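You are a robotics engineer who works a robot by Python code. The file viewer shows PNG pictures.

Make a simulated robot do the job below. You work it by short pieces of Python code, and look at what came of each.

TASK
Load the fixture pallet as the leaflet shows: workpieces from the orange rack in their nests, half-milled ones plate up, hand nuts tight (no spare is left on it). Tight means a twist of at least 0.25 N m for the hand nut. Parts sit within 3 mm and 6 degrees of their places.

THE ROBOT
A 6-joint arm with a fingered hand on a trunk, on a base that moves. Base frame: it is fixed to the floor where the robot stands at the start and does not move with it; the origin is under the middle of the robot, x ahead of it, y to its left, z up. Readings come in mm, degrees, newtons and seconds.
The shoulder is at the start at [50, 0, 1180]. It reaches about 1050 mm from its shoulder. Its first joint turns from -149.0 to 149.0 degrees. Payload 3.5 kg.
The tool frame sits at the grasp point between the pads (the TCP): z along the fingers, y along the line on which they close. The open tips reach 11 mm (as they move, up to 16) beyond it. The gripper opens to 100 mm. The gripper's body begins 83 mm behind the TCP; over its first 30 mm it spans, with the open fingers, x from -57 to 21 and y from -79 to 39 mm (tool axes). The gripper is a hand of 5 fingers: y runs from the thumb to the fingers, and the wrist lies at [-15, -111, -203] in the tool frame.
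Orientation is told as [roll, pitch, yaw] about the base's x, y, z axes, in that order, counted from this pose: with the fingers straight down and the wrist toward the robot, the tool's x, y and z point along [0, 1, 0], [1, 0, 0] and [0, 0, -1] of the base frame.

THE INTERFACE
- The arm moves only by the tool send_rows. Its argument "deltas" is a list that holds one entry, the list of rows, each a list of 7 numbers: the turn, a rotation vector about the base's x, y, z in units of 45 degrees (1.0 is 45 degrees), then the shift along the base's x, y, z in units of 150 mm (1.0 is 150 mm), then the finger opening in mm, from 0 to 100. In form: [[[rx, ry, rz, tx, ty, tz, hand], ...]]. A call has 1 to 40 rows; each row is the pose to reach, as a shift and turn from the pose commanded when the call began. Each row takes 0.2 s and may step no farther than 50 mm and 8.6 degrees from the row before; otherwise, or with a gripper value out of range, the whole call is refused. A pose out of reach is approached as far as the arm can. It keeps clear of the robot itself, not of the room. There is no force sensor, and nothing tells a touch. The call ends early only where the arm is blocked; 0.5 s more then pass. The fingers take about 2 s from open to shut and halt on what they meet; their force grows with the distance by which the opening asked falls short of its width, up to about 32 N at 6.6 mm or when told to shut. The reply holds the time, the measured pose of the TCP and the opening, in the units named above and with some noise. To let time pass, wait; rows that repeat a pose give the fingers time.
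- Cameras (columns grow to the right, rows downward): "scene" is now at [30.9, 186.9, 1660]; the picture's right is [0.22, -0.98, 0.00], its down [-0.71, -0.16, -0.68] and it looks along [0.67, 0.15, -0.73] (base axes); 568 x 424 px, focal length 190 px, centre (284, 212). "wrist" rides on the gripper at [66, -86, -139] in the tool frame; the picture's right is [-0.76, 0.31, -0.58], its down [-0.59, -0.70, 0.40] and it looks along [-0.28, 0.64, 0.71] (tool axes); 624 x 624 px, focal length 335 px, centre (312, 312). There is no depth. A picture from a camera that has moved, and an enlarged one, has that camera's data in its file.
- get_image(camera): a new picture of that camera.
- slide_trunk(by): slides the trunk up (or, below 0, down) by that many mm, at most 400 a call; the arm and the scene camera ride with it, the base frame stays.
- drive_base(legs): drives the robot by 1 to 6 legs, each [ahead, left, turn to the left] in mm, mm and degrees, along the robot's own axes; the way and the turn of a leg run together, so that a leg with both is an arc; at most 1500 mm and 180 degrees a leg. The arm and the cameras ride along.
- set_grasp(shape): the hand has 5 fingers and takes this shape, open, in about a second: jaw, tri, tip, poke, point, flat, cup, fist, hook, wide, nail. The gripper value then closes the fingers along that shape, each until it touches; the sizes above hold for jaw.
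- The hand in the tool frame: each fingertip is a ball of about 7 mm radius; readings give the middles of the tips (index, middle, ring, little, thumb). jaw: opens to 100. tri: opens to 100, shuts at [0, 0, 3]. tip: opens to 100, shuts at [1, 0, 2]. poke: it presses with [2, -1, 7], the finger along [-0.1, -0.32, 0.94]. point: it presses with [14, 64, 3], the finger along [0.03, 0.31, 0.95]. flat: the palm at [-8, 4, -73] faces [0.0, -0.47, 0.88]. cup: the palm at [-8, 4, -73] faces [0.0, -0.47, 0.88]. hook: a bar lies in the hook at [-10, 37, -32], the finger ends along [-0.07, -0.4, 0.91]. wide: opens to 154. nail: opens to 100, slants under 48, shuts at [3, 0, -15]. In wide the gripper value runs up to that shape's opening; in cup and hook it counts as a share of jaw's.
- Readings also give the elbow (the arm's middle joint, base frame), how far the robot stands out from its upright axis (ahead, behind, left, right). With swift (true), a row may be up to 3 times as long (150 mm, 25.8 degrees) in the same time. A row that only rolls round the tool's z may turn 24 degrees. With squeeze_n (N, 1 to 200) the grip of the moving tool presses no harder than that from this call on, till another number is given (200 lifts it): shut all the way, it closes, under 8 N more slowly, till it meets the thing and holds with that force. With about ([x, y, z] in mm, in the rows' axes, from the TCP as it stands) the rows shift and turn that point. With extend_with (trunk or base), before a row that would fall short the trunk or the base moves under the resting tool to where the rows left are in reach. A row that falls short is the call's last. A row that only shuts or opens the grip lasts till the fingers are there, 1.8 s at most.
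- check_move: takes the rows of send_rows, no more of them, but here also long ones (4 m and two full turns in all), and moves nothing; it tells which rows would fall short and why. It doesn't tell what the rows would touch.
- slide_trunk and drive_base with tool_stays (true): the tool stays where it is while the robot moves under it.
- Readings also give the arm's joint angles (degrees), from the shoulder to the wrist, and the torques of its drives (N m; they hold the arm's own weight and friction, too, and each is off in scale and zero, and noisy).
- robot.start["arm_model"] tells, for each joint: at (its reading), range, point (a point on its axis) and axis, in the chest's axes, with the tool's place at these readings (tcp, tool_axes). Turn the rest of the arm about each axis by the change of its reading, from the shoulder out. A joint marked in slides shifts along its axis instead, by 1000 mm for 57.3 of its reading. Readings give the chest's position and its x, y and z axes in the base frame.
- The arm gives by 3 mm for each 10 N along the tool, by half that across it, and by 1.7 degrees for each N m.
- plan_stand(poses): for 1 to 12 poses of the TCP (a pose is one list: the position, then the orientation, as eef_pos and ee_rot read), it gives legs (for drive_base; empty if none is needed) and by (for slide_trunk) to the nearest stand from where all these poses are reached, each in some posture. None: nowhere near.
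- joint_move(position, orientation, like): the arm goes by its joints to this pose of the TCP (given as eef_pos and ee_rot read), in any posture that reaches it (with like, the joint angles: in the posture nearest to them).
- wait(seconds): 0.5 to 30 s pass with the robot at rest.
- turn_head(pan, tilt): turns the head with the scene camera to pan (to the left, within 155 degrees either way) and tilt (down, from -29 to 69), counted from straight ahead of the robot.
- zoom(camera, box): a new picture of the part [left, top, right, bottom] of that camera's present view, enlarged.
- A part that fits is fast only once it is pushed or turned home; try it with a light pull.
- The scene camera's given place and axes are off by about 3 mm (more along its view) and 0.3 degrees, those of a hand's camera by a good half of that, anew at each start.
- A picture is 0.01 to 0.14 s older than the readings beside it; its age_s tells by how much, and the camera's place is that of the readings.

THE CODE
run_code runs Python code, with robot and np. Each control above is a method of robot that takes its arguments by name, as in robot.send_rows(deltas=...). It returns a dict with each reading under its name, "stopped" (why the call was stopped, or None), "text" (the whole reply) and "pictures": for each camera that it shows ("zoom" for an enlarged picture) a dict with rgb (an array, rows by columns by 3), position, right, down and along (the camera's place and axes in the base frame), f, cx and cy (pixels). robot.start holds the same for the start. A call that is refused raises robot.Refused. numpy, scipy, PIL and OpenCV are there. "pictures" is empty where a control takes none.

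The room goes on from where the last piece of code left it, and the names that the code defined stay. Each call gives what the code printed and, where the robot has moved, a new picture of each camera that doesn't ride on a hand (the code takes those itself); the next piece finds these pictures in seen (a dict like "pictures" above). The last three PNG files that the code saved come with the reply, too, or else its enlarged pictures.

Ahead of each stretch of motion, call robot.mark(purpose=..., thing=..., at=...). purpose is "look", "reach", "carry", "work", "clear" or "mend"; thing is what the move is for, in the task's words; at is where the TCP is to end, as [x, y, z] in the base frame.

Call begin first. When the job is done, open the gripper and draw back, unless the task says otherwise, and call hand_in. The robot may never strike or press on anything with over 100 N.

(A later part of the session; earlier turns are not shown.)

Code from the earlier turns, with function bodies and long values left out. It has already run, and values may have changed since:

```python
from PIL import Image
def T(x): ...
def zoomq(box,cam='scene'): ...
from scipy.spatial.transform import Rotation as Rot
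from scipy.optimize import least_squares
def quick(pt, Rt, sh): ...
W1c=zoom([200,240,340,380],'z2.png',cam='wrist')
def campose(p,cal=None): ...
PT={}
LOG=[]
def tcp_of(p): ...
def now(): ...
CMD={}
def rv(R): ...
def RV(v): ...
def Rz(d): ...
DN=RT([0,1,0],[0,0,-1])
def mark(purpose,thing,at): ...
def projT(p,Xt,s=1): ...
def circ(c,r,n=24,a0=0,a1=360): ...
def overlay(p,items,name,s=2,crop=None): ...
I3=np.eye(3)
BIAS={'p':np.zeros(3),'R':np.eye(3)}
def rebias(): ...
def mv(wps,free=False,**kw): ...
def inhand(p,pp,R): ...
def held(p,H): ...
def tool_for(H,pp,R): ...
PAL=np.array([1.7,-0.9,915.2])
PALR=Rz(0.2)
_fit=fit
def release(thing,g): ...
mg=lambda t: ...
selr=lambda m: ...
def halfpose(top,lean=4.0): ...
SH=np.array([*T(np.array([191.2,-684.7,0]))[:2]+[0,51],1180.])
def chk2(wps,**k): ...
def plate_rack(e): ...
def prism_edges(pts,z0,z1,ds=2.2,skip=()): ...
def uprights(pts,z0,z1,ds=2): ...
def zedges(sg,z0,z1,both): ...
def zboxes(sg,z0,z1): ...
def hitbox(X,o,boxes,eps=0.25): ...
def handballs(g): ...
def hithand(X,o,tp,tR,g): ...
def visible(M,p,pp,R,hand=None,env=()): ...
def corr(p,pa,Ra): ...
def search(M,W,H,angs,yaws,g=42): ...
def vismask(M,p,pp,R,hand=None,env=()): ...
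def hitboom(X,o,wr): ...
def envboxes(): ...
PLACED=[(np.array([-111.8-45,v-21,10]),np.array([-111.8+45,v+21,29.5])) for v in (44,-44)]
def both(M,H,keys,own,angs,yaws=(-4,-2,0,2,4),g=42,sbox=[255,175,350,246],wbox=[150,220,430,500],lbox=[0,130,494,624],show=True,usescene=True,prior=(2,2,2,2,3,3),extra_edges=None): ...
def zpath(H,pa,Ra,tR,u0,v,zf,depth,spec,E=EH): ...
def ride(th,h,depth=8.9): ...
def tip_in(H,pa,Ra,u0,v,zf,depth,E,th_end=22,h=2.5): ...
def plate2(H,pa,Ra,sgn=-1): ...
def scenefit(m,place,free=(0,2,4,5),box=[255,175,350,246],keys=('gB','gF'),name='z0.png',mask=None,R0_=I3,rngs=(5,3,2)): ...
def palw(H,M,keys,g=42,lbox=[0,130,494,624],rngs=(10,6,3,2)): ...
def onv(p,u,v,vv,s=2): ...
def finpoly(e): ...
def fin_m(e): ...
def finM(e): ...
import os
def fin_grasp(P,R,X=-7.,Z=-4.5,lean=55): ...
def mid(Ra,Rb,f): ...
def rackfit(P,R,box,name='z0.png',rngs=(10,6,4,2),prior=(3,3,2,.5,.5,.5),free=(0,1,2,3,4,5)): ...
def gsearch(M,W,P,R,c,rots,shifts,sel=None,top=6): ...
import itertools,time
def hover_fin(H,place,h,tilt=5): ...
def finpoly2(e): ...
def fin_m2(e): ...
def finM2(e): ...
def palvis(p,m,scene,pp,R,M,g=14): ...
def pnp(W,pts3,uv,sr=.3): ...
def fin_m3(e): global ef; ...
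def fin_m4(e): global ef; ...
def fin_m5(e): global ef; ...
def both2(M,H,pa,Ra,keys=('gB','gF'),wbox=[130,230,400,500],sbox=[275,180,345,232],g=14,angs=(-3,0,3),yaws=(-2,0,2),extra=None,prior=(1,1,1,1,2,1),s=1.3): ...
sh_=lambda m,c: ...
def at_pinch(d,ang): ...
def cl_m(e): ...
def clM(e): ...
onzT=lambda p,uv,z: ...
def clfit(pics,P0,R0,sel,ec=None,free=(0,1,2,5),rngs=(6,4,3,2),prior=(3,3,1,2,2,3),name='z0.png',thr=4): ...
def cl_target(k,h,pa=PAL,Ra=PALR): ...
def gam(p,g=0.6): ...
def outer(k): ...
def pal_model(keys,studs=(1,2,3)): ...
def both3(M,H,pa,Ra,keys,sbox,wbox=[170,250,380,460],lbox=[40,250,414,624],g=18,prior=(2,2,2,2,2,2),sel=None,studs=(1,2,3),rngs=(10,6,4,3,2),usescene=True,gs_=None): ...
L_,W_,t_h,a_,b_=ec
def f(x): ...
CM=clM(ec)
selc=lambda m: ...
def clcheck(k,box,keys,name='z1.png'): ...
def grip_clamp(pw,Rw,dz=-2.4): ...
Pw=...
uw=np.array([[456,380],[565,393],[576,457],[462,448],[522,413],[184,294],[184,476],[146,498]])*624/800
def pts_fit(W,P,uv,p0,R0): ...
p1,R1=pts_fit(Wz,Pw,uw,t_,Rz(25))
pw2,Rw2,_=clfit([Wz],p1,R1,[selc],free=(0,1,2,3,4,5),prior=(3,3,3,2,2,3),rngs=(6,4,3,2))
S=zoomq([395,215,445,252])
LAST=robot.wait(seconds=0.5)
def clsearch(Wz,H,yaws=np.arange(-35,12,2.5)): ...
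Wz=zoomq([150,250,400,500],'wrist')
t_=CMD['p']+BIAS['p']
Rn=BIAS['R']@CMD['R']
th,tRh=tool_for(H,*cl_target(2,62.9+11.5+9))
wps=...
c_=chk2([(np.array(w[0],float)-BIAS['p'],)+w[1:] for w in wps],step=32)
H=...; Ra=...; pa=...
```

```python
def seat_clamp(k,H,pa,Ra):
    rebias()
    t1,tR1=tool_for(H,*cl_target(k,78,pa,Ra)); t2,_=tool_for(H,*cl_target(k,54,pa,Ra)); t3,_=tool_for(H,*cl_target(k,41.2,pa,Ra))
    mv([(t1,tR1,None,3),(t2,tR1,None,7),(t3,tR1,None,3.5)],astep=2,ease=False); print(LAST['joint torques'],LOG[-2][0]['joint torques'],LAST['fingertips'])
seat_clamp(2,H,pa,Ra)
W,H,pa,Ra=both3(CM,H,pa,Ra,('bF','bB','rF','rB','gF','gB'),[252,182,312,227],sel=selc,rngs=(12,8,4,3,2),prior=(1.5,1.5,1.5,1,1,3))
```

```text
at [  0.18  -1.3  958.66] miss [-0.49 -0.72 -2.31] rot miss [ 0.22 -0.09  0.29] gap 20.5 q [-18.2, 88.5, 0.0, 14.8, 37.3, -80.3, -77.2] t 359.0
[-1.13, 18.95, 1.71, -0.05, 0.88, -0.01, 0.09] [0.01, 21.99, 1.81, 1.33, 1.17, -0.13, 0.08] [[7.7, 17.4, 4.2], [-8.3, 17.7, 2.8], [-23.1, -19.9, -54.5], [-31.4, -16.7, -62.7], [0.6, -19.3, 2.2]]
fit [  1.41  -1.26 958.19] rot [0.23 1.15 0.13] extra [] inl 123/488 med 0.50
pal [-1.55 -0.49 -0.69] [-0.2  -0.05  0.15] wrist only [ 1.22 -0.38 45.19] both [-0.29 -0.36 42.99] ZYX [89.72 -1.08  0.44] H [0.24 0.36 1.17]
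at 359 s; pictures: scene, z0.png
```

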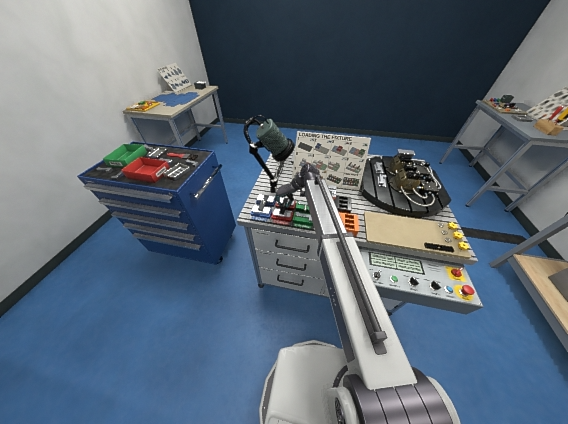

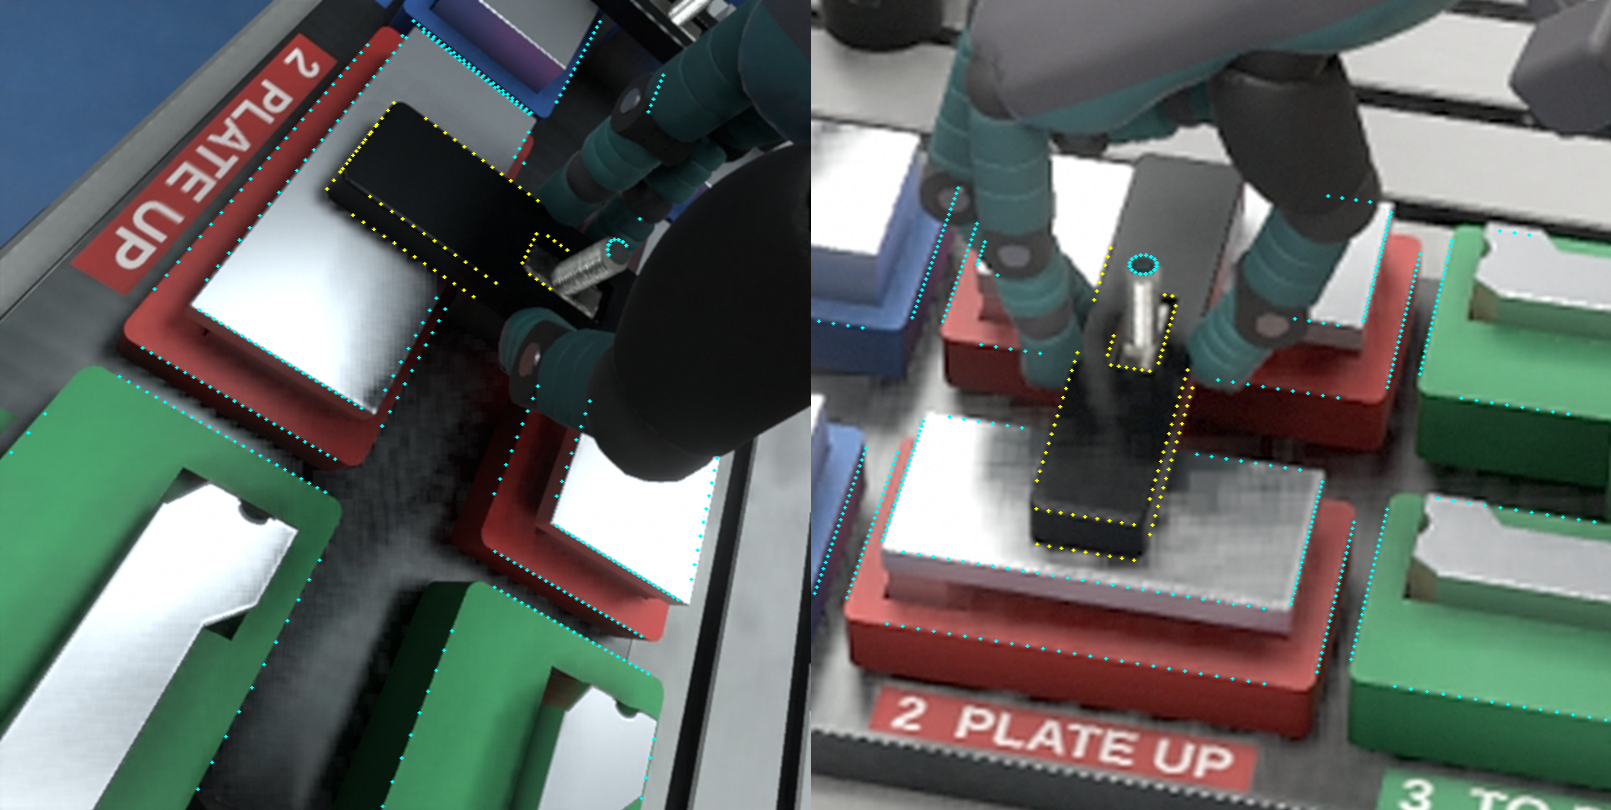

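```python
p_=release('clamp bar',46)
PLACED.append((np.array([-12.5,-57,29.8]),np.array([12.5,57,41.5])))
Rn=BIAS['R']@CMD['R']
C3=np.array([736.3,-82.3,927.5]); pre=C3+[0,-1,30]
wps=[(p_+[0,0,22],None,46,15),(p_+[8,-2,50],None,46,30),([220,-28,1018],mid(Rn,DN,.42),48),([480,-52,998],mid(Rn,DN,.85),48),(pre+[-40,3,18],DN,48),(pre,DN,48,22)]
print([np.round(quick(np.array(w[0],float),w[1] if w[1] is not None else Rn,SH)) for w in wps]); c_=chk2([(np.array(w[0],float)-BIAS['p'],)+w[1:] for w in wps],step=45); print(c_)
if 'every' in c_[1]:
    mv(wps[:2],ease=False)
    mark('reach','clamp bar',C3)
    mv(wps[2:],step=45)
    clcheck(2,[264,194,304,224],('bF','bB','rF','rB','gF','gB'))
    Wz=zoomq([150,250,400,500],'wrist')
    pw,Rw,_=clfit([Wz],C3,I3,[lambda m:m[:,0]<14],free=(0,1,2,5),prior=(4,4,3,1,1,2),rngs=(12,8,4,3,2))
```

```text
grip gap 47.2 tips [[7.9, 29.8, 4.0], [-7.8, 30.7, 4.3], [-23.2, -16.7, -41.3], [-32.9, -15.8, -49.9], [-0.2, -31.0, 2.9]] at [  1.    -0.65 959.07] t 360.7
[array([739.,  90.,  82.]), array([735.,  92.,  84.]), array([601.,  94.,  72.]), array([553.,  92.,  62.]), array([611.,  90.,  61.]), array([634.,  88.,  61.])]
(22, 'every row is in reach')
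at [   9.41   -2.33 1008.6 ] miss [ 0.74  0.26 -2.37] rot miss [ 0.15 -0.08  0.26] gap 47.3 q [-17.7, 92.3, 0.0, 14.6, 37.0, -83.6, -75.3] t 361.8
at [735.85 -83.71 955.38] miss [-0.45 -0.41 -2.12] rot miss [ 0.35 -0.04  0.43] gap 49.3 q [39.9, 88.0, 0.0, 8.8, 27.0, -60.7, -48.2] t 366.6
clamp 2 [-0.53  0.17  0.  ] [ 0.    0.   -0.87]
fit [735.88 -81.92 928.05] rot [0.   0.   0.27] extra [] inl 106/244 med 0.24
at 367 s; pictures: scene, z1.png, z0.png
```

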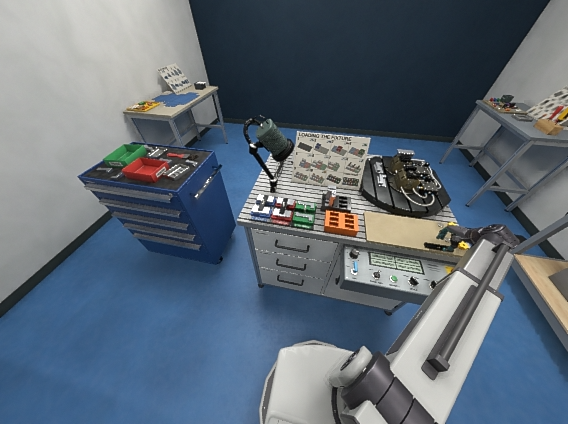

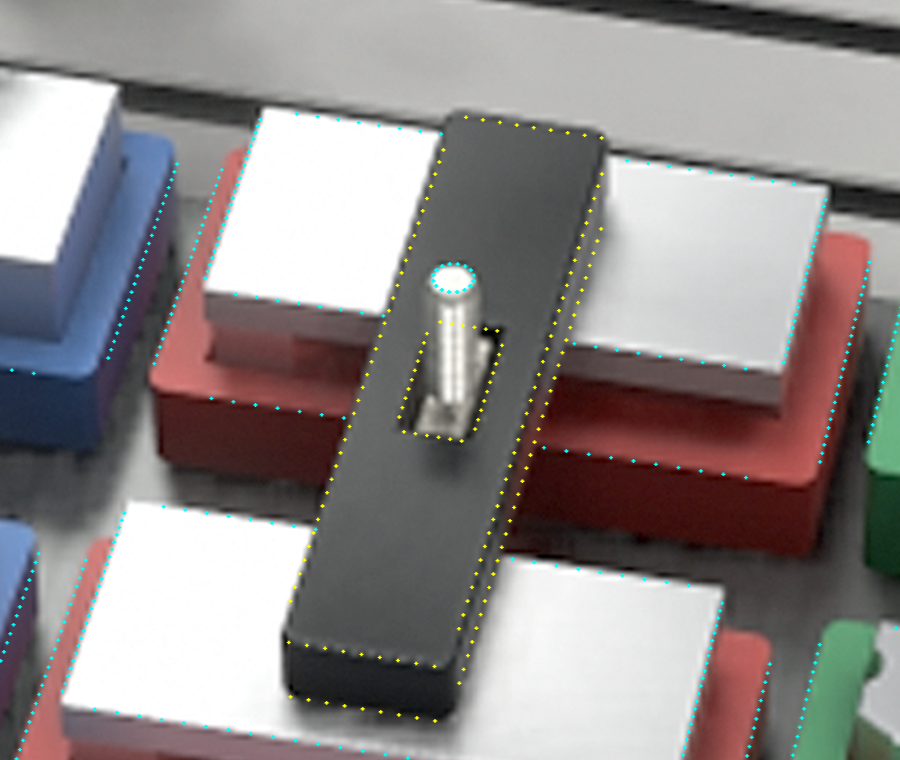

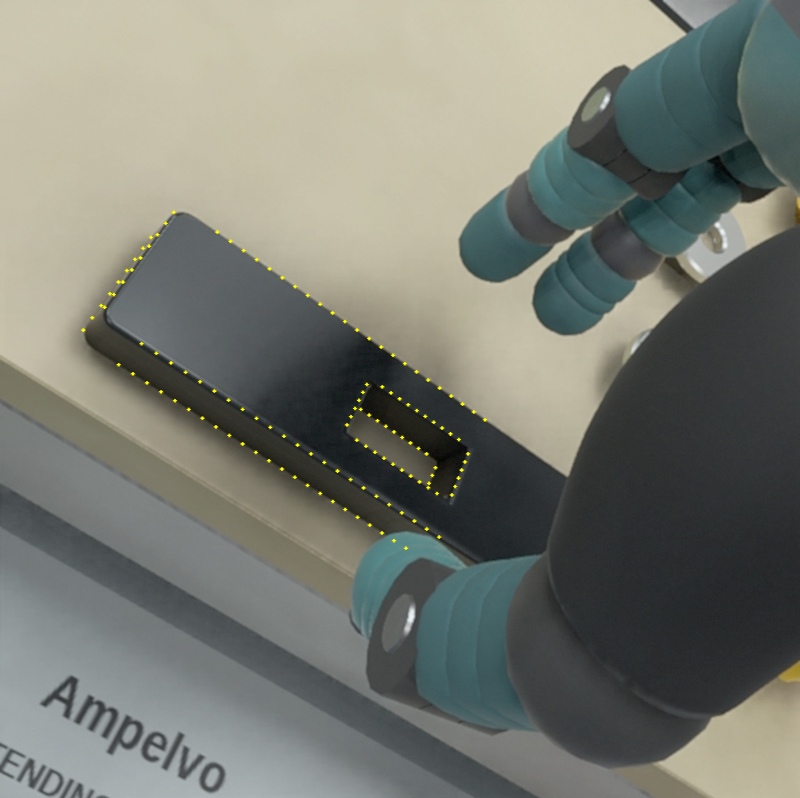

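```python
g0=grip_clamp(pw,Rw,dz=-2.6)
mark('carry','clamp bar',PAL+[111.8,0,42])
mv([(g0+[-1,0.5,8],None,0,5),(g0+[-14,12,24],None,0,10)],ease=False); print(LAST['fingertips'])
Wz=zoomq([150,250,400,500],'wrist'); H=clsearch(Wz,(np.array([0.2,-0.4,0.5]),DN.T),yaws=np.arange(-10,11,2.5))
```

```text
at [736.34 -83.58 927.03] miss [ 0.16 -0.86  1.58] rot miss [ 0.05 -0.05 -0.27] gap 49.7 q [39.7, 85.4, 0.0, 8.9, 27.1, -58.3, -48.7] t 367.7
[-0.5, 17.25, 1.67, -0.88, 0.56, 0.36, 0.1] [-0.18, 14.34, 1.44, -2.28, 0.26, -0.16, 0.03] [[7.3, 31.0, 3.9], [-9.3, 32.0, 3.1], [-23.2, -16.7, -41.3], [-33.4, -15.8, -48.7], [0.7, -31.8, 2.6]]
grip gap 23.5 tips [[9.0, 17.0, 4.2], [-9.3, 17.1, 4.6], [-23.2, -16.7, -41.3], [-33.4, -15.8, -48.7], [-0.4, -22.5, 1.5]] at [735.3  -82.04 928.49] t 369.4
18.5 [[8.3, 15.4, 4.5], [-9.6, 15.6, 3.9], [-23.7, -19.8, -51.0], [-31.6, -18.1, -60.6], [-0.9, -19.7, 2.9]] [1.48, 14.4, 1.83, -2.36, -0.29, -0.19, 0.01]
at [720.88 -71.69 950.04] miss [-1.3  -0.98  0.59] rot miss [-0.21 -0.05 -0.27] gap 18.2 q [38.1, 87.5, 0.0, 8.8, 25.5, -59.5, -45.8] t 371.6
[[8.4, 14.1, 4.2], [-9.4, 14.9, 3.6], [-22.9, -18.6, -54.8], [-32.2, -17.6, -63.2], [-1.4, -21.4, 2.8]]
fit [721.52 -74.55 950.15] rot [-0.36  3.7   0.88] extra [] inl 82/244 med 0.19
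[array([-8.8 , 17.12, -4.15]), array([ 9.01, 17.64, -3.64]), array([  0.45, -18.54,  -3.  ])] [ 0.89 -0.35 -0.55] [-0.64 -2.86 -0.09]
at 372 s; pictures: scene, z0.png
```

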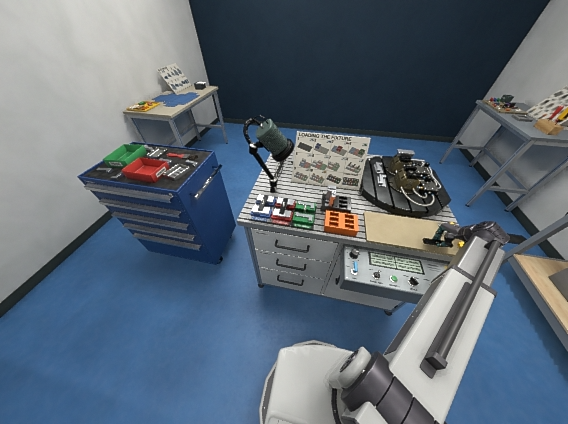

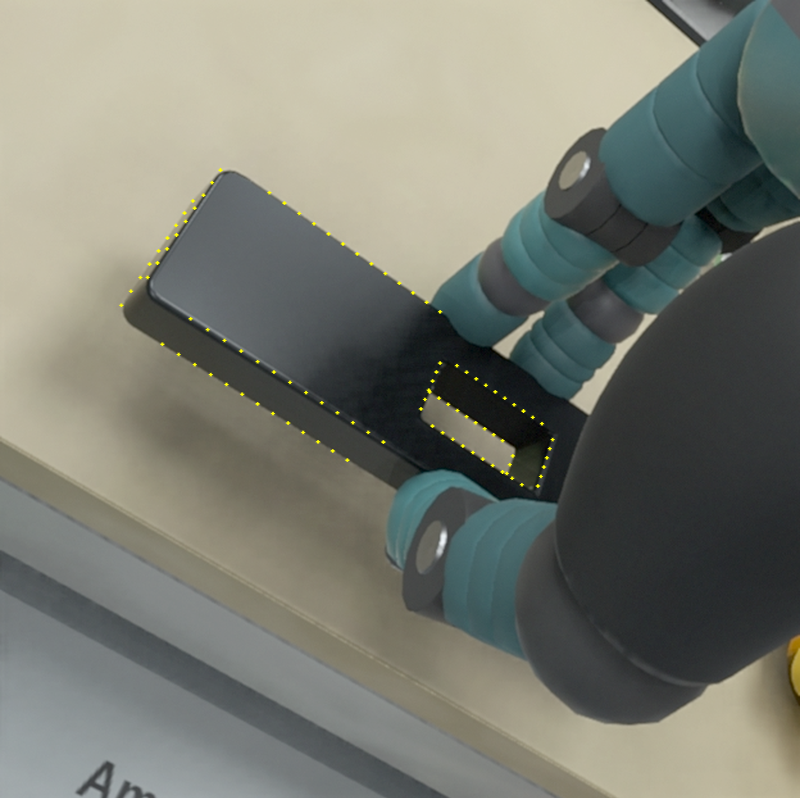

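```python
rebias(); t_=CMD['p']+BIAS['p']; Rn=BIAS['R']@CMD['R']
th,tRh=tool_for(H,*cl_target(3,62.9+11.5+9))
wps=[(t_+[-45,12,26],None,0),([490,-42,998],mid(Rn,tRh,.22),0),([290,-28,1010],mid(Rn,tRh,.6),0),(th+[42,-4,12],mid(Rn,tRh,.95),0),(th,tRh,0,22)]
print([np.round(quick(np.array(w[0],float),w[1] if w[1] is not None else Rn,SH)) for w in wps]); c_=chk2([(np.array(w[0],float)-BIAS['p'],)+w[1:] for w in wps],step=32); print(c_)
if 'every' in c_[1]:
    mv(wps,step=32); print(LAST['fingertips'])
    W,H,pa,Ra=both3(CM,H,PAL,PALR,('rF','rB','gF','gB'),[274,180,334,225],sel=selc,rngs=(12,8,4,3,2),prior=(1.5,1.5,1,1,1,3))
```

```text
[array([616.,  90.,  60.]), array([573.,  92.,  65.]), array([600.,  93.,  74.]), array([684.,  93.,  85.]), array([703.,  92.,  85.])]
(22, 'every row is in reach')
at [110.7   -0.48 998.87] miss [0.07 0.64 0.35] rot miss [0.15 0.04 0.03] gap 16.6 q [-9.8, 91.7, 0.0, 12.8, 37.1, -85.2, -80.7] t 376.9
[[8.4, 14.1, 4.2], [-9.1, 15.4, 4.4], [-22.9, -18.6, -54.8], [-32.2, -17.6, -63.2], [-0.1, -19.5, 1.7]]
fit [114.13   1.55 994.52] rot [ 0.21 -0.44  0.28] extra [] inl 137/488 med 0.50
pal [-2.08 -0.45  0.77] [ 0.62 -0.28 -0.03] wrist only [113.47   1.95  80.96] both [112.44   2.06  79.32] ZYX [91.99  3.12 -0.36] H [-0.67 -0.98  3.01]
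at 377 s; pictures: scene, z0.png
```

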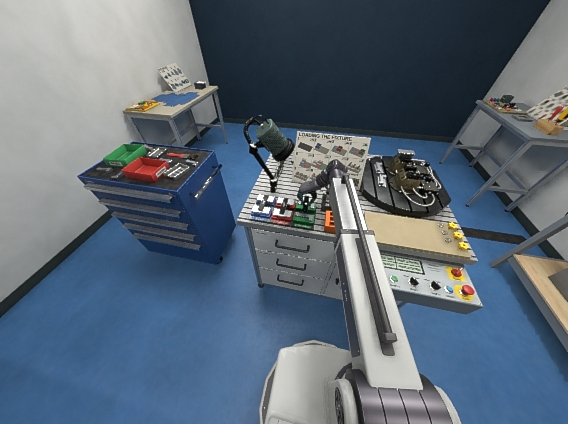

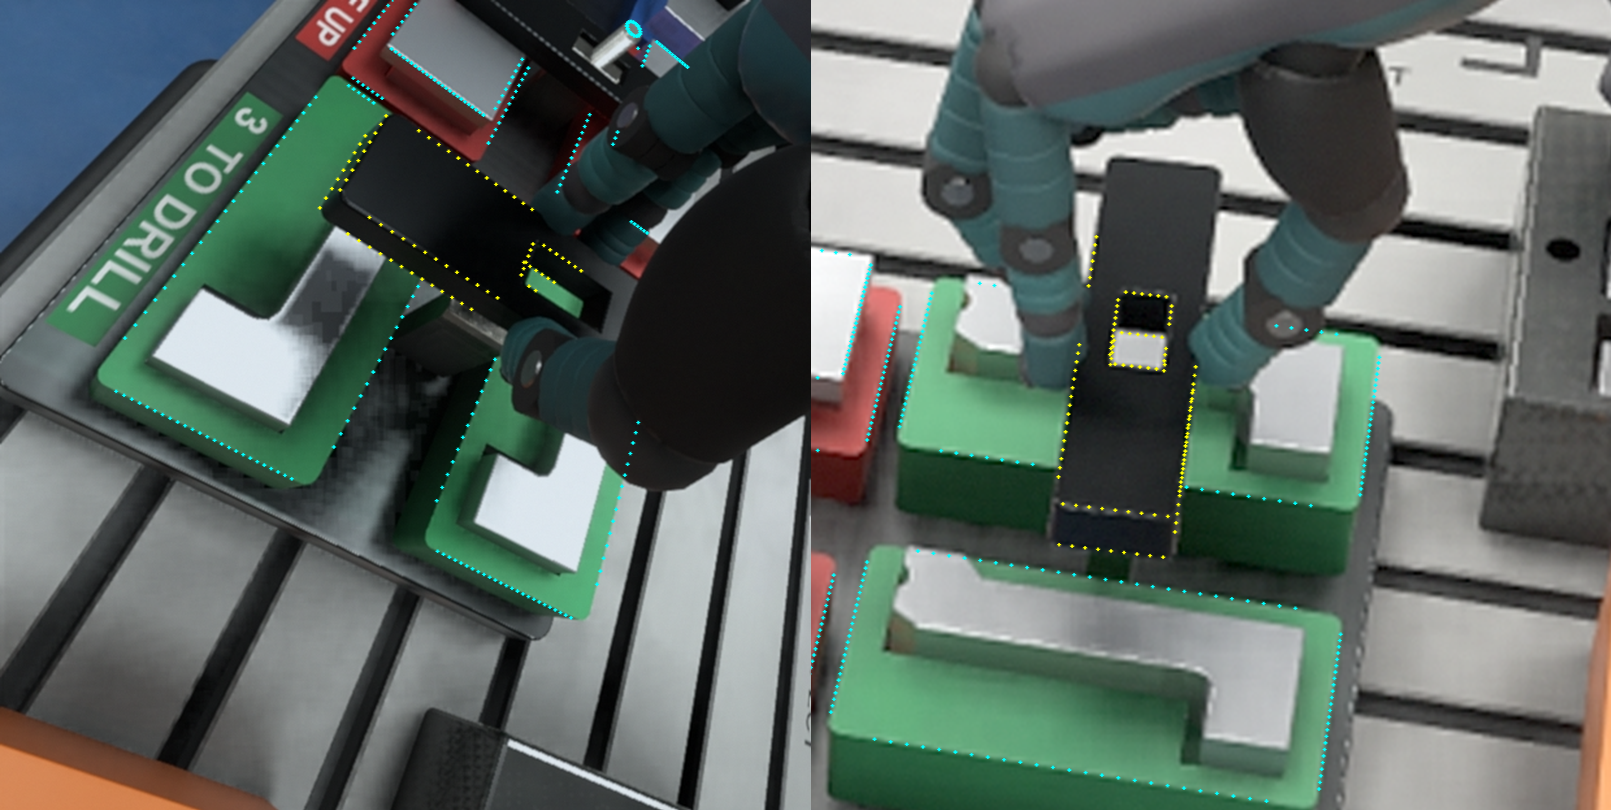

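```python
Wh=gam(zoomq([170,270,350,450],'wrist'),.5); S=gam(zoomq([284,185,324,215]),.6); t,tR=tcp_of(Wh)
pe=pal_model(('gF','gB','rF','rB')); gs=held(Wh,H); v2=palvis(S,pe,True,*gs,CM,18)
ps_,Rs_,_=_fit(S,pe,PAL,PALR,free=(0,1),rngs=(8,5,3,2),mask=lambda p,e:v2); Sc=corr(S,ps_,Rs_); Wc=corr(Wh,pa,Ra)
Q=PALR@Ra.T; p1=PAL+Q@(gs[0]-pa); R1=Q@gs[1]
mw=vismask(CM,Wc,p1,R1)&selc(CM['m']); ms=vismask(CM,Sc,p1,R1)&((CM['m'][:,0]<-20)|((np.abs(CM['m'][:,1])<7)&(CM['m'][:,0]<13))|(CM['m'][:,0]>22))
p2,R2,_=_fit([Wc,Sc],CM['m'],p1,R1,rngs=(9,6,4,3,2),mask=lambda p,e:mw if p is Wc else ms)
print(PALR.T@(p2-PAL),Rot.from_matrix(PALR.T@R2).as_euler('ZYX',degrees=True))
H3=inhand(Wh,pa+Q.T@(p2-PAL),Q.T@R2); print(H3[0],[H3[1].T@(np.array(q)-H3[0]) for q in np.array(LAST['fingertips'])[[0,1,4]]])
m=CM['m']; overlay(Wc,[(m[mw],p2,R2)],'/tmp/_a.png',s=848/624); a=np.array(Image.open('/tmp/_a.png'))[:847]; overlay(Sc,[(m[ms],p2,R2),(pe[v2],PAL,PALR)],'/tmp/_a.png',s=2); b=np.array(Image.open('/tmp/_a.png'))[:847,100:950]; os.remove('/tmp/_a.png'); Image.fromarray(np.hstack([a,b])).save('z0.png')
```

```text
fit [  1.76  -0.28 915.2 ] rot [0. 0. 0.] extra [] inl 210/696 med 0.37
fit [114.18   1.61 994.57] rot [ 0.83 -0.12 -0.41] extra [] inl 157/488 med 0.55
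[112.48   2.11  79.37] [91.57  2.3  -0.5 ]
[-0.73 -1.02  2.96] [array([-8.46, 15.52, -1.14]), array([ 9.08, 16.08, -0.86]), array([ -1.43, -18.46,   0.85])]
at 377 s; pictures: z0.png
```

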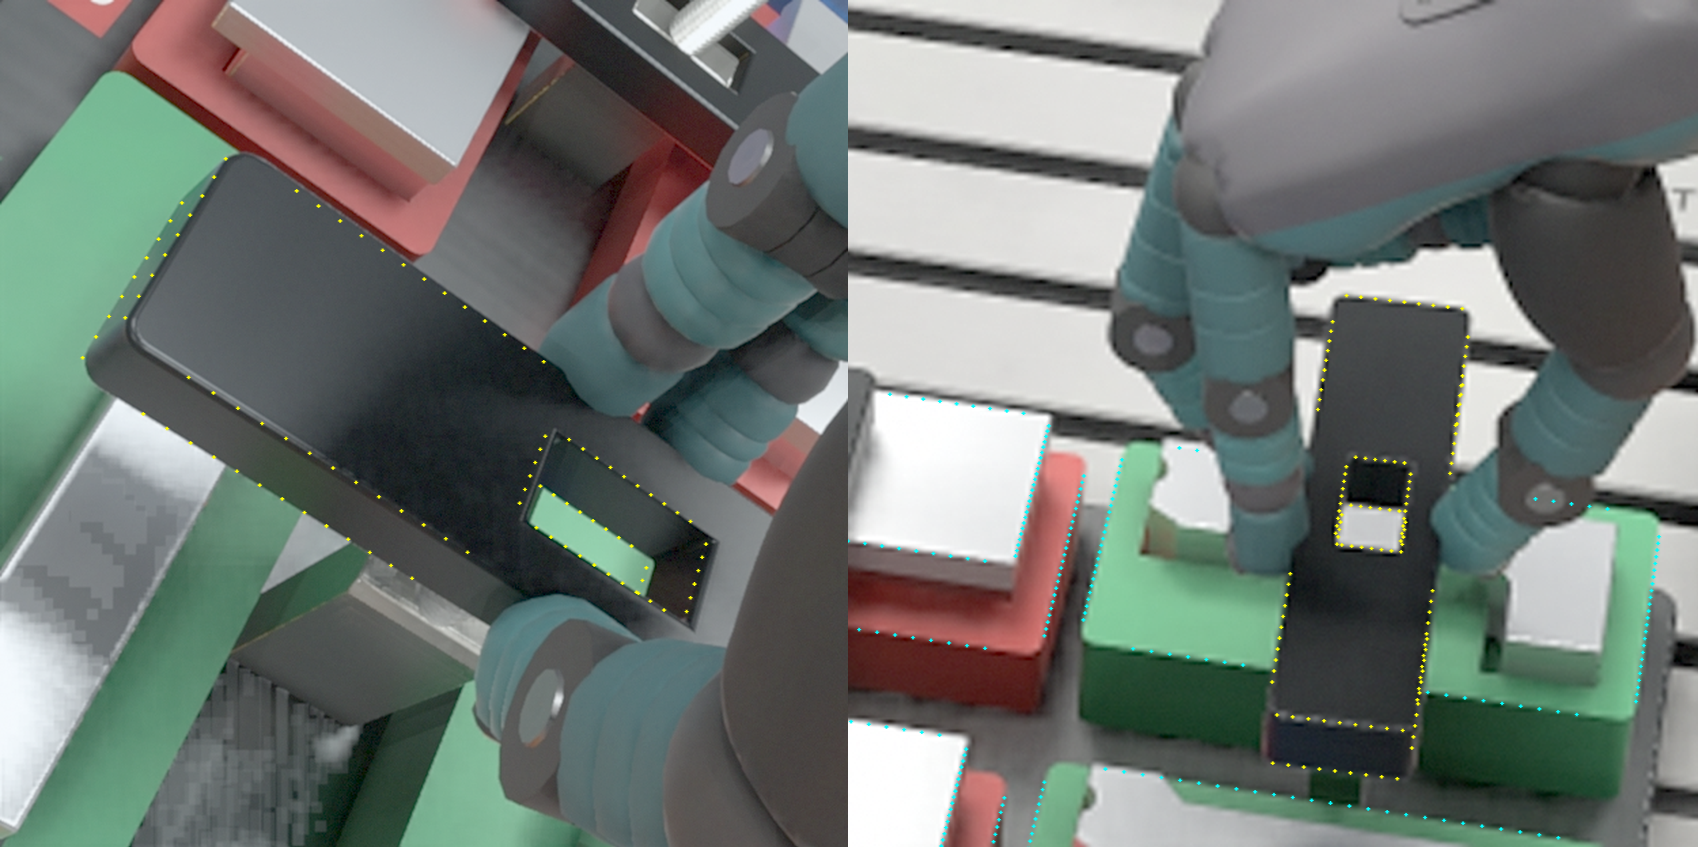

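```python
rebias()
Hm=(np.array([-0.3,-1.7,1.0]),mid(H3[1],DN.T,.4))
pp_,R_=held(Wh,Hm); cur=np.array([112.5,0.9,81.3]); t_,tR_=now()
tR1=PALR@Rz(90)@R_.T@tR_; print(np.degrees(rv(tR1@tR_.T)))
d=np.array([111.8,0,0])-cur; d[2]=0
mv([(t_+d+[0,0,-3],tR1,None,3),(t_+d+[0,0,54.5-81.3],tR1,None,7)],astep=2,ease=False)
W,H,pa,Ra=both3(CM,Hm,PAL,PALR,('rF','rB','gF','gB'),[274,182,334,227],sel=selc,rngs=(12,8,4,3,2),prior=(1.5,1.5,1,1,1,3))
```

```text
[ 1.07  0.35 -0.58]
at [110.54  -0.19 970.21] miss [ 0.54  1.18 -1.87] rot miss [-0.33 -0.3   0.03] gap 17.3 q [-9.9, 89.4, 0.0, 12.5, 37.2, -82.4, -82.0] t 378.4
fit [113.88  -0.15 967.54] rot [-0.06  0.84  0.11] extra [] inl 118/488 med 0.53
pal [-1.46  0.23  0.09] [ 0.34 -0.41  0.02] wrist only [113.58   0.19  54.63] both [112.18   0.36  52.34] ZYX [85.15 -0.53  0.59] H [-0.   -1.52  1.76]
at 378 s; pictures: scene, z0.png
```

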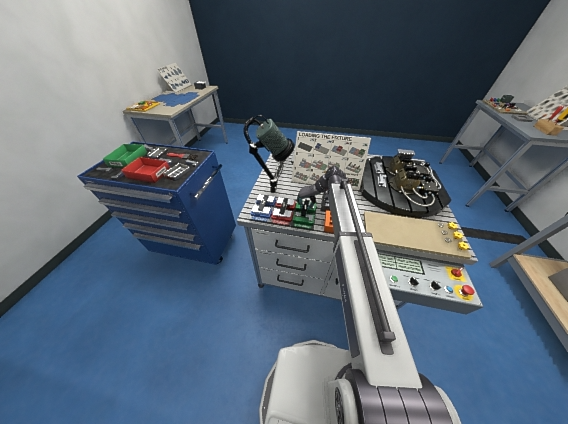

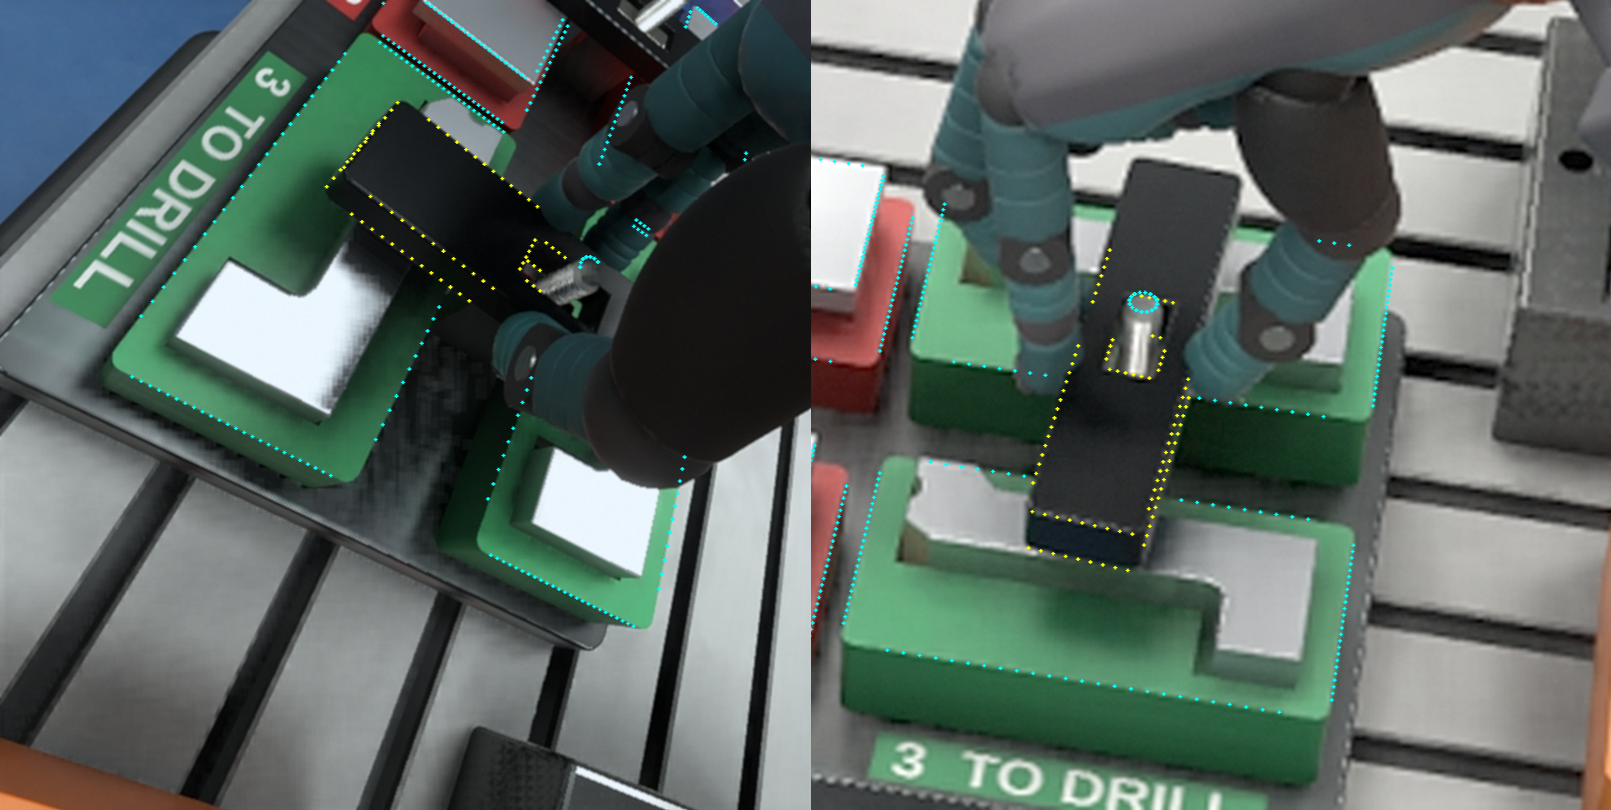

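```python
rebias(); t_,tR_=now(); tR1=Rz(3.8)@tR_
mv([(t_+[-0.3,-0.3,-0.5],tR1,None,3),(t_+[-0.3,-0.3,-12.0],tR1,None,3.5)],astep=2,ease=False); print(LAST['joint torques'],LOG[-2][0]['joint torques'],LAST['fingertips'])
W,H,pa,Ra=both3(CM,H,pa,Ra,('rF','rB','gF','gB'),[274,184,334,229],sel=selc,rngs=(14,8,4,3,2),prior=(1.5,1.5,1,1,1,3))
```

```text
at [111.63  -0.52 959.58] miss [ 1.39 -0.02  1.37] rot miss [-0.05  0.4  -0.  ] gap 17.8 q [-9.8, 88.5, 0.0, 12.9, 37.8, -84.0, -85.7] t 379.9
[-0.05, 19.87, 1.96, -0.06, 0.95, -0.05, -0.01] [-0.07, 21.45, 1.47, -0.37, 1.0, -0.14, 0.07] [[8.8, 13.4, 3.0], [-8.1, 14.7, 3.6], [-22.9, -18.6, -54.8], [-32.2, -17.6, -63.2], [0.3, -20.3, 2.2]]
fit [114.3   -0.44 959.01] rot [0.03 0.65 0.39] extra [] inl 97/488 med 0.60
pal [-0.49  0.12  0.43] [ 0.22 -0.37  0.08] wrist only [113.41  -0.01  44.79] both [112.6    0.06  43.81] ZYX [91.77 -3.33 -0.92] H [-0.1  -1.88 -0.62]
at 380 s; pictures: scene, z0.png
```

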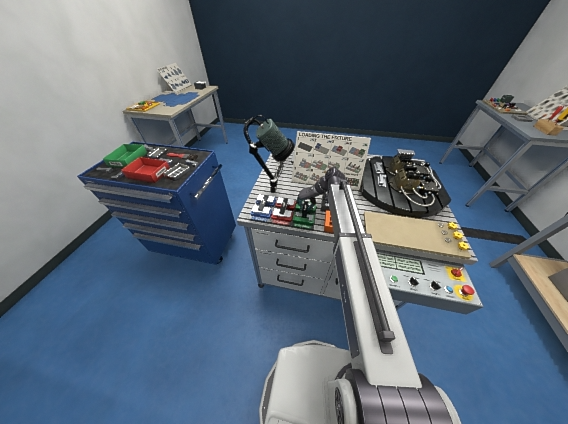

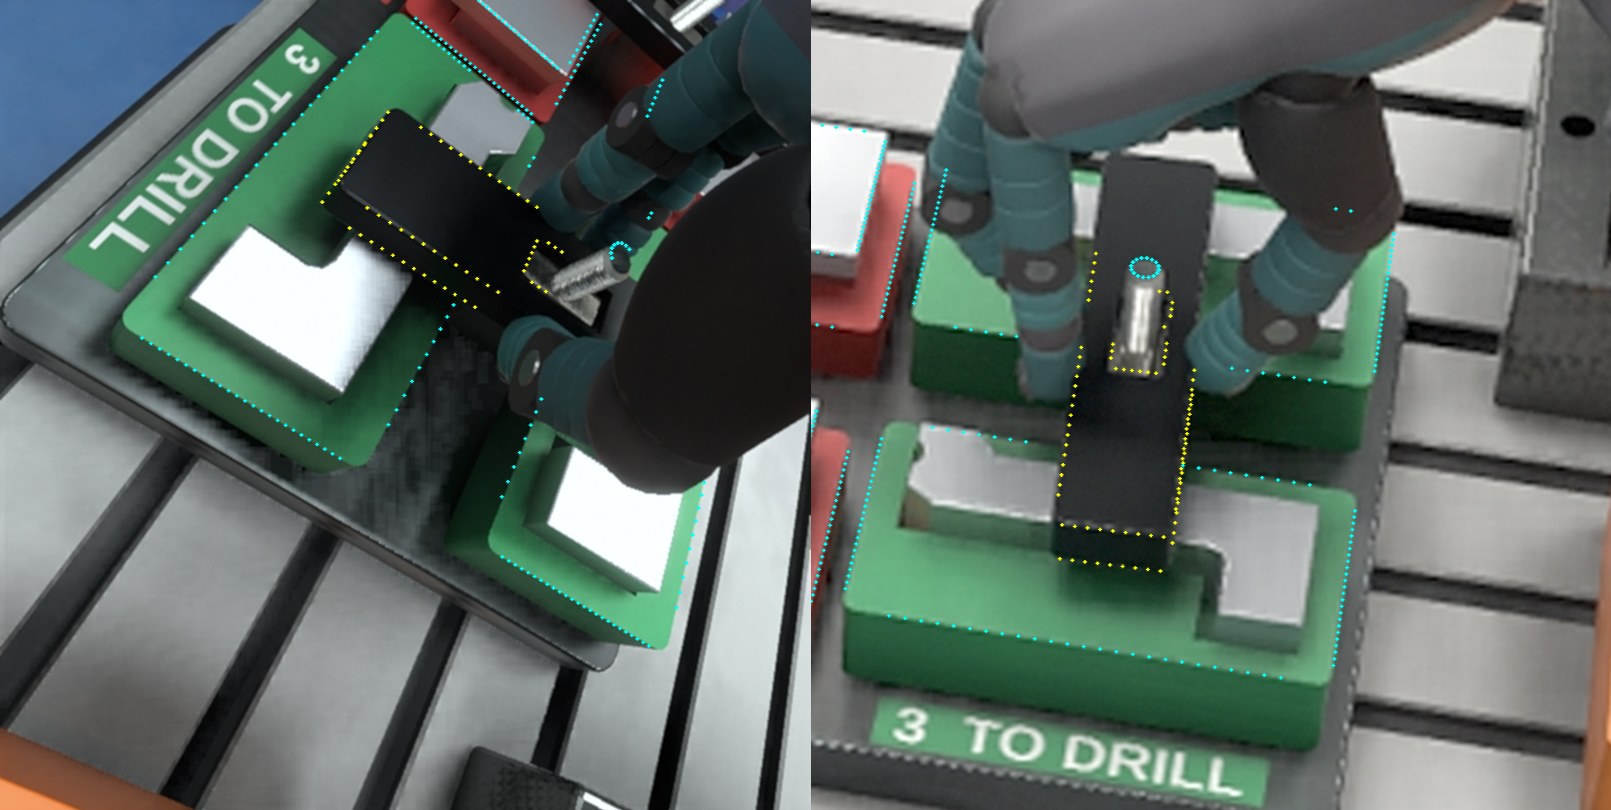

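```python
rebias(); t_,tR_=now()
mv([(t_+[-0.4,0,-2.2],Rz(-1)@tR_,None,1.5)],ease=False)
p_=release('clamp bar',46)
PLACED.append((np.array([99.3,-57,29.8]),np.array([124.3,57,41.3])))
S=zoomq([432,214,480,254]); Image.fromarray(S['rgb']).resize((1136,848),Image.LANCZOS).save('z1.png'); print(S['rgb'].shape)
ims=[]
for nm in ('W1b','W1c','w2'):
    p=globals()[nm]; print(nm,type(p),p['rgb'].shape if isinstance(p,dict) and 'rgb' in p else None, T(campose(p)[0]) if isinstance(p,dict) and 'rgb' in p else None)
Image.fromarray(np.hstack([np.array(Image.fromarray(globals()[n]['rgb']).resize((900,900),Image.LANCZOS)) for n in ('W1b','W1c')])).save('a.png')
```

```text
at [111.65  -2.02 959.65] miss [ 0.41 -1.5   2.27] rot miss [ 0.13 -0.05  0.16] gap 17.8 q [-9.8, 88.4, 0.0, 12.8, 37.8, -83.4, -85.1] t 380.5
grip gap 46.6 tips [[8.0, 30.0, 4.6], [-8.2, 29.7, 4.6], [-22.0, -16.6, -40.8], [-33.3, -16.5, -49.5], [0.6, -31.1, 3.4]] at [111.67  -1.64 958.01] t 382.2
(424, 568, 3)
W1b <class 'dict'> (624, 624, 3) [ 661.68 -369.14 1334.26]
W1c <class 'dict'> (624, 624, 3) [ 661.68 -369.14 1334.26]
w2 <class 'dict'> (624, 624, 3) [ 437.3  -104.14 1123.16]
at 382 s; pictures: scene, z1.png, a.png
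```

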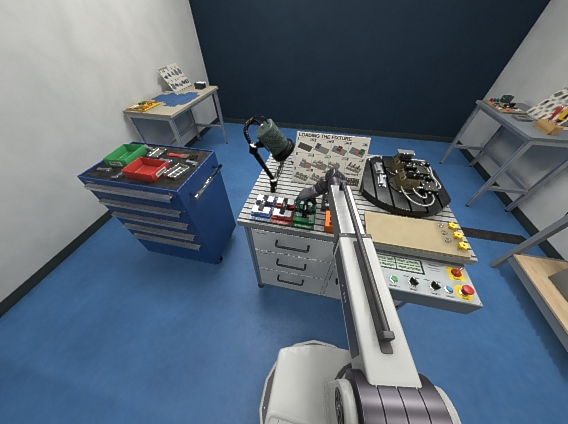

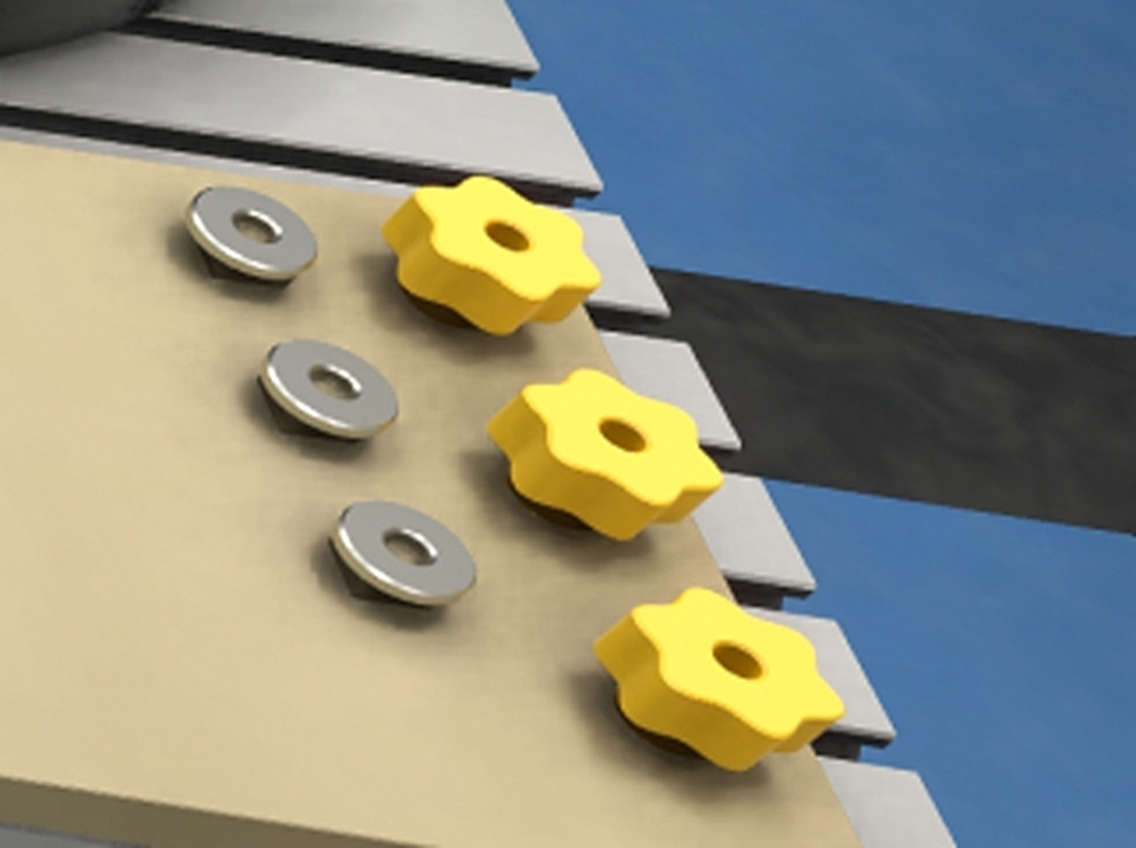

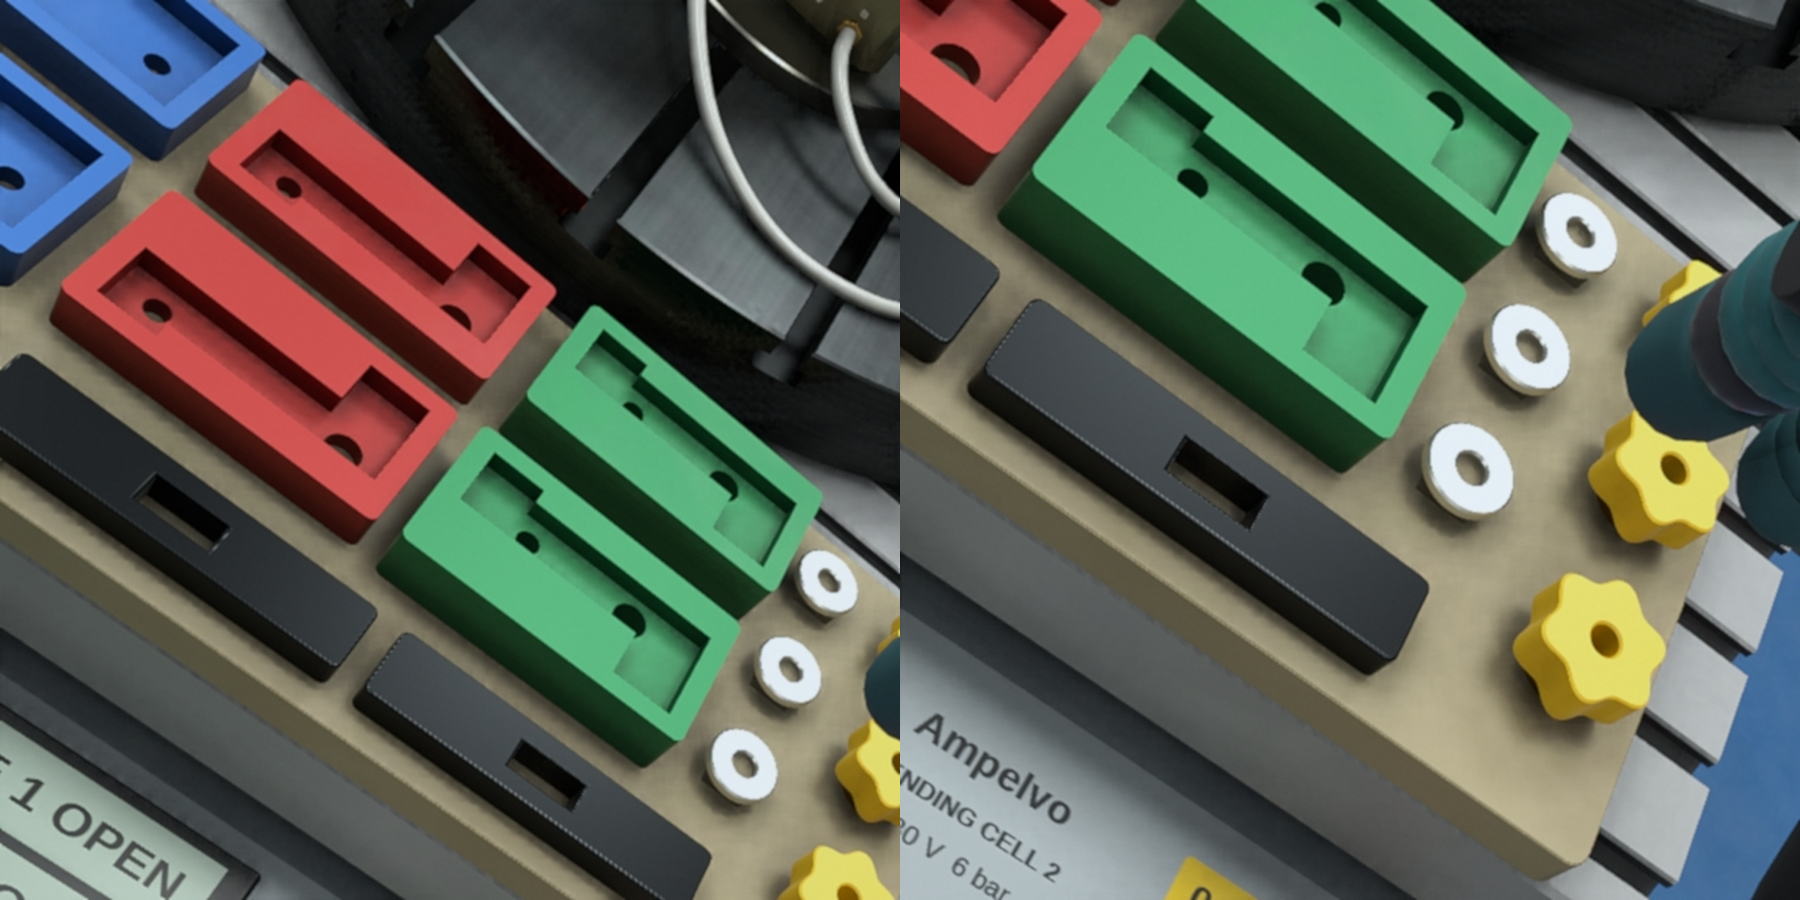

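```python
def wa_m(e):
    D,d,th=e
    return np.vstack([circ((0,0,0),D/2,40),circ((0,0,0),d/2,20),circ((0,0,-th),D/2,40)])
def wa_vis(p,pp,R,e):
    m=wa_m(e); o=R.T@(T(campose(p)[0])-pp); v=np.ones(len(m),bool); n=m[:,:2]/np.linalg.norm(m[:,:2],axis=1,keepdims=True); f=n@(o[:2]/np.linalg.norm(o[:2]))
    v[60:]=f[60:]>0.25
    return v,f
ew=np.array([27,10,4.])
ims=[]
for p in (S,W1c):
    for k in ('w1','w2','w3'):
        c=T(PT[k]); v,f=wa_vis(p,c,I3,ew)
        pp,R,e=_fit(p,wa_m,c,I3,free=(0,1),extra=ew,rngs=(6,4,3,2),mask=lambda p_,e_:v)
    overlay(p,[(wa_m(e)[v],pp,R)],'/tmp/_a.png',s=4); a=np.array(Image.open('/tmp/_a.png')); q=projT(p,pp,4); ims.append(a[int(q[1])-200:int(q[1])+200,int(q[0])-250:int(q[0])+250])
os.remove('/tmp/_a.png'); Image.fromarray(np.hstack(ims)).save('z0.png')
```

```text
fit [788.9  -32.98 924.85] rot [0. 0. 0.] extra [26.12  8.75  2.44] inl 70/100 med 0.17
fit [789.45  13.7  924.04] rot [0. 0. 0.] extra [26.13  8.6   2.43] inl 72/100 med 0.14
fit [787.35  59.59 924.4 ] rot [0. 0. 0.] extra [26.2   8.64  2.4 ] inl 71/100 med 0.18
fit [790.32 -32.25 924.85] rot [0. 0. 0.] extra [24.68  9.75  4.  ] inl 72/100 med 0.13
fit [790.32  14.26 924.04] rot [0. 0. 0.] extra [24.77  9.72  4.02] inl 69/100 med 0.14
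fit [788.27  59.93 924.4 ] rot [0. 0. 0.] extra [24.73  9.56  3.92] inl 65/100 med 0.15
at 382 s; pictures: z0.png
```

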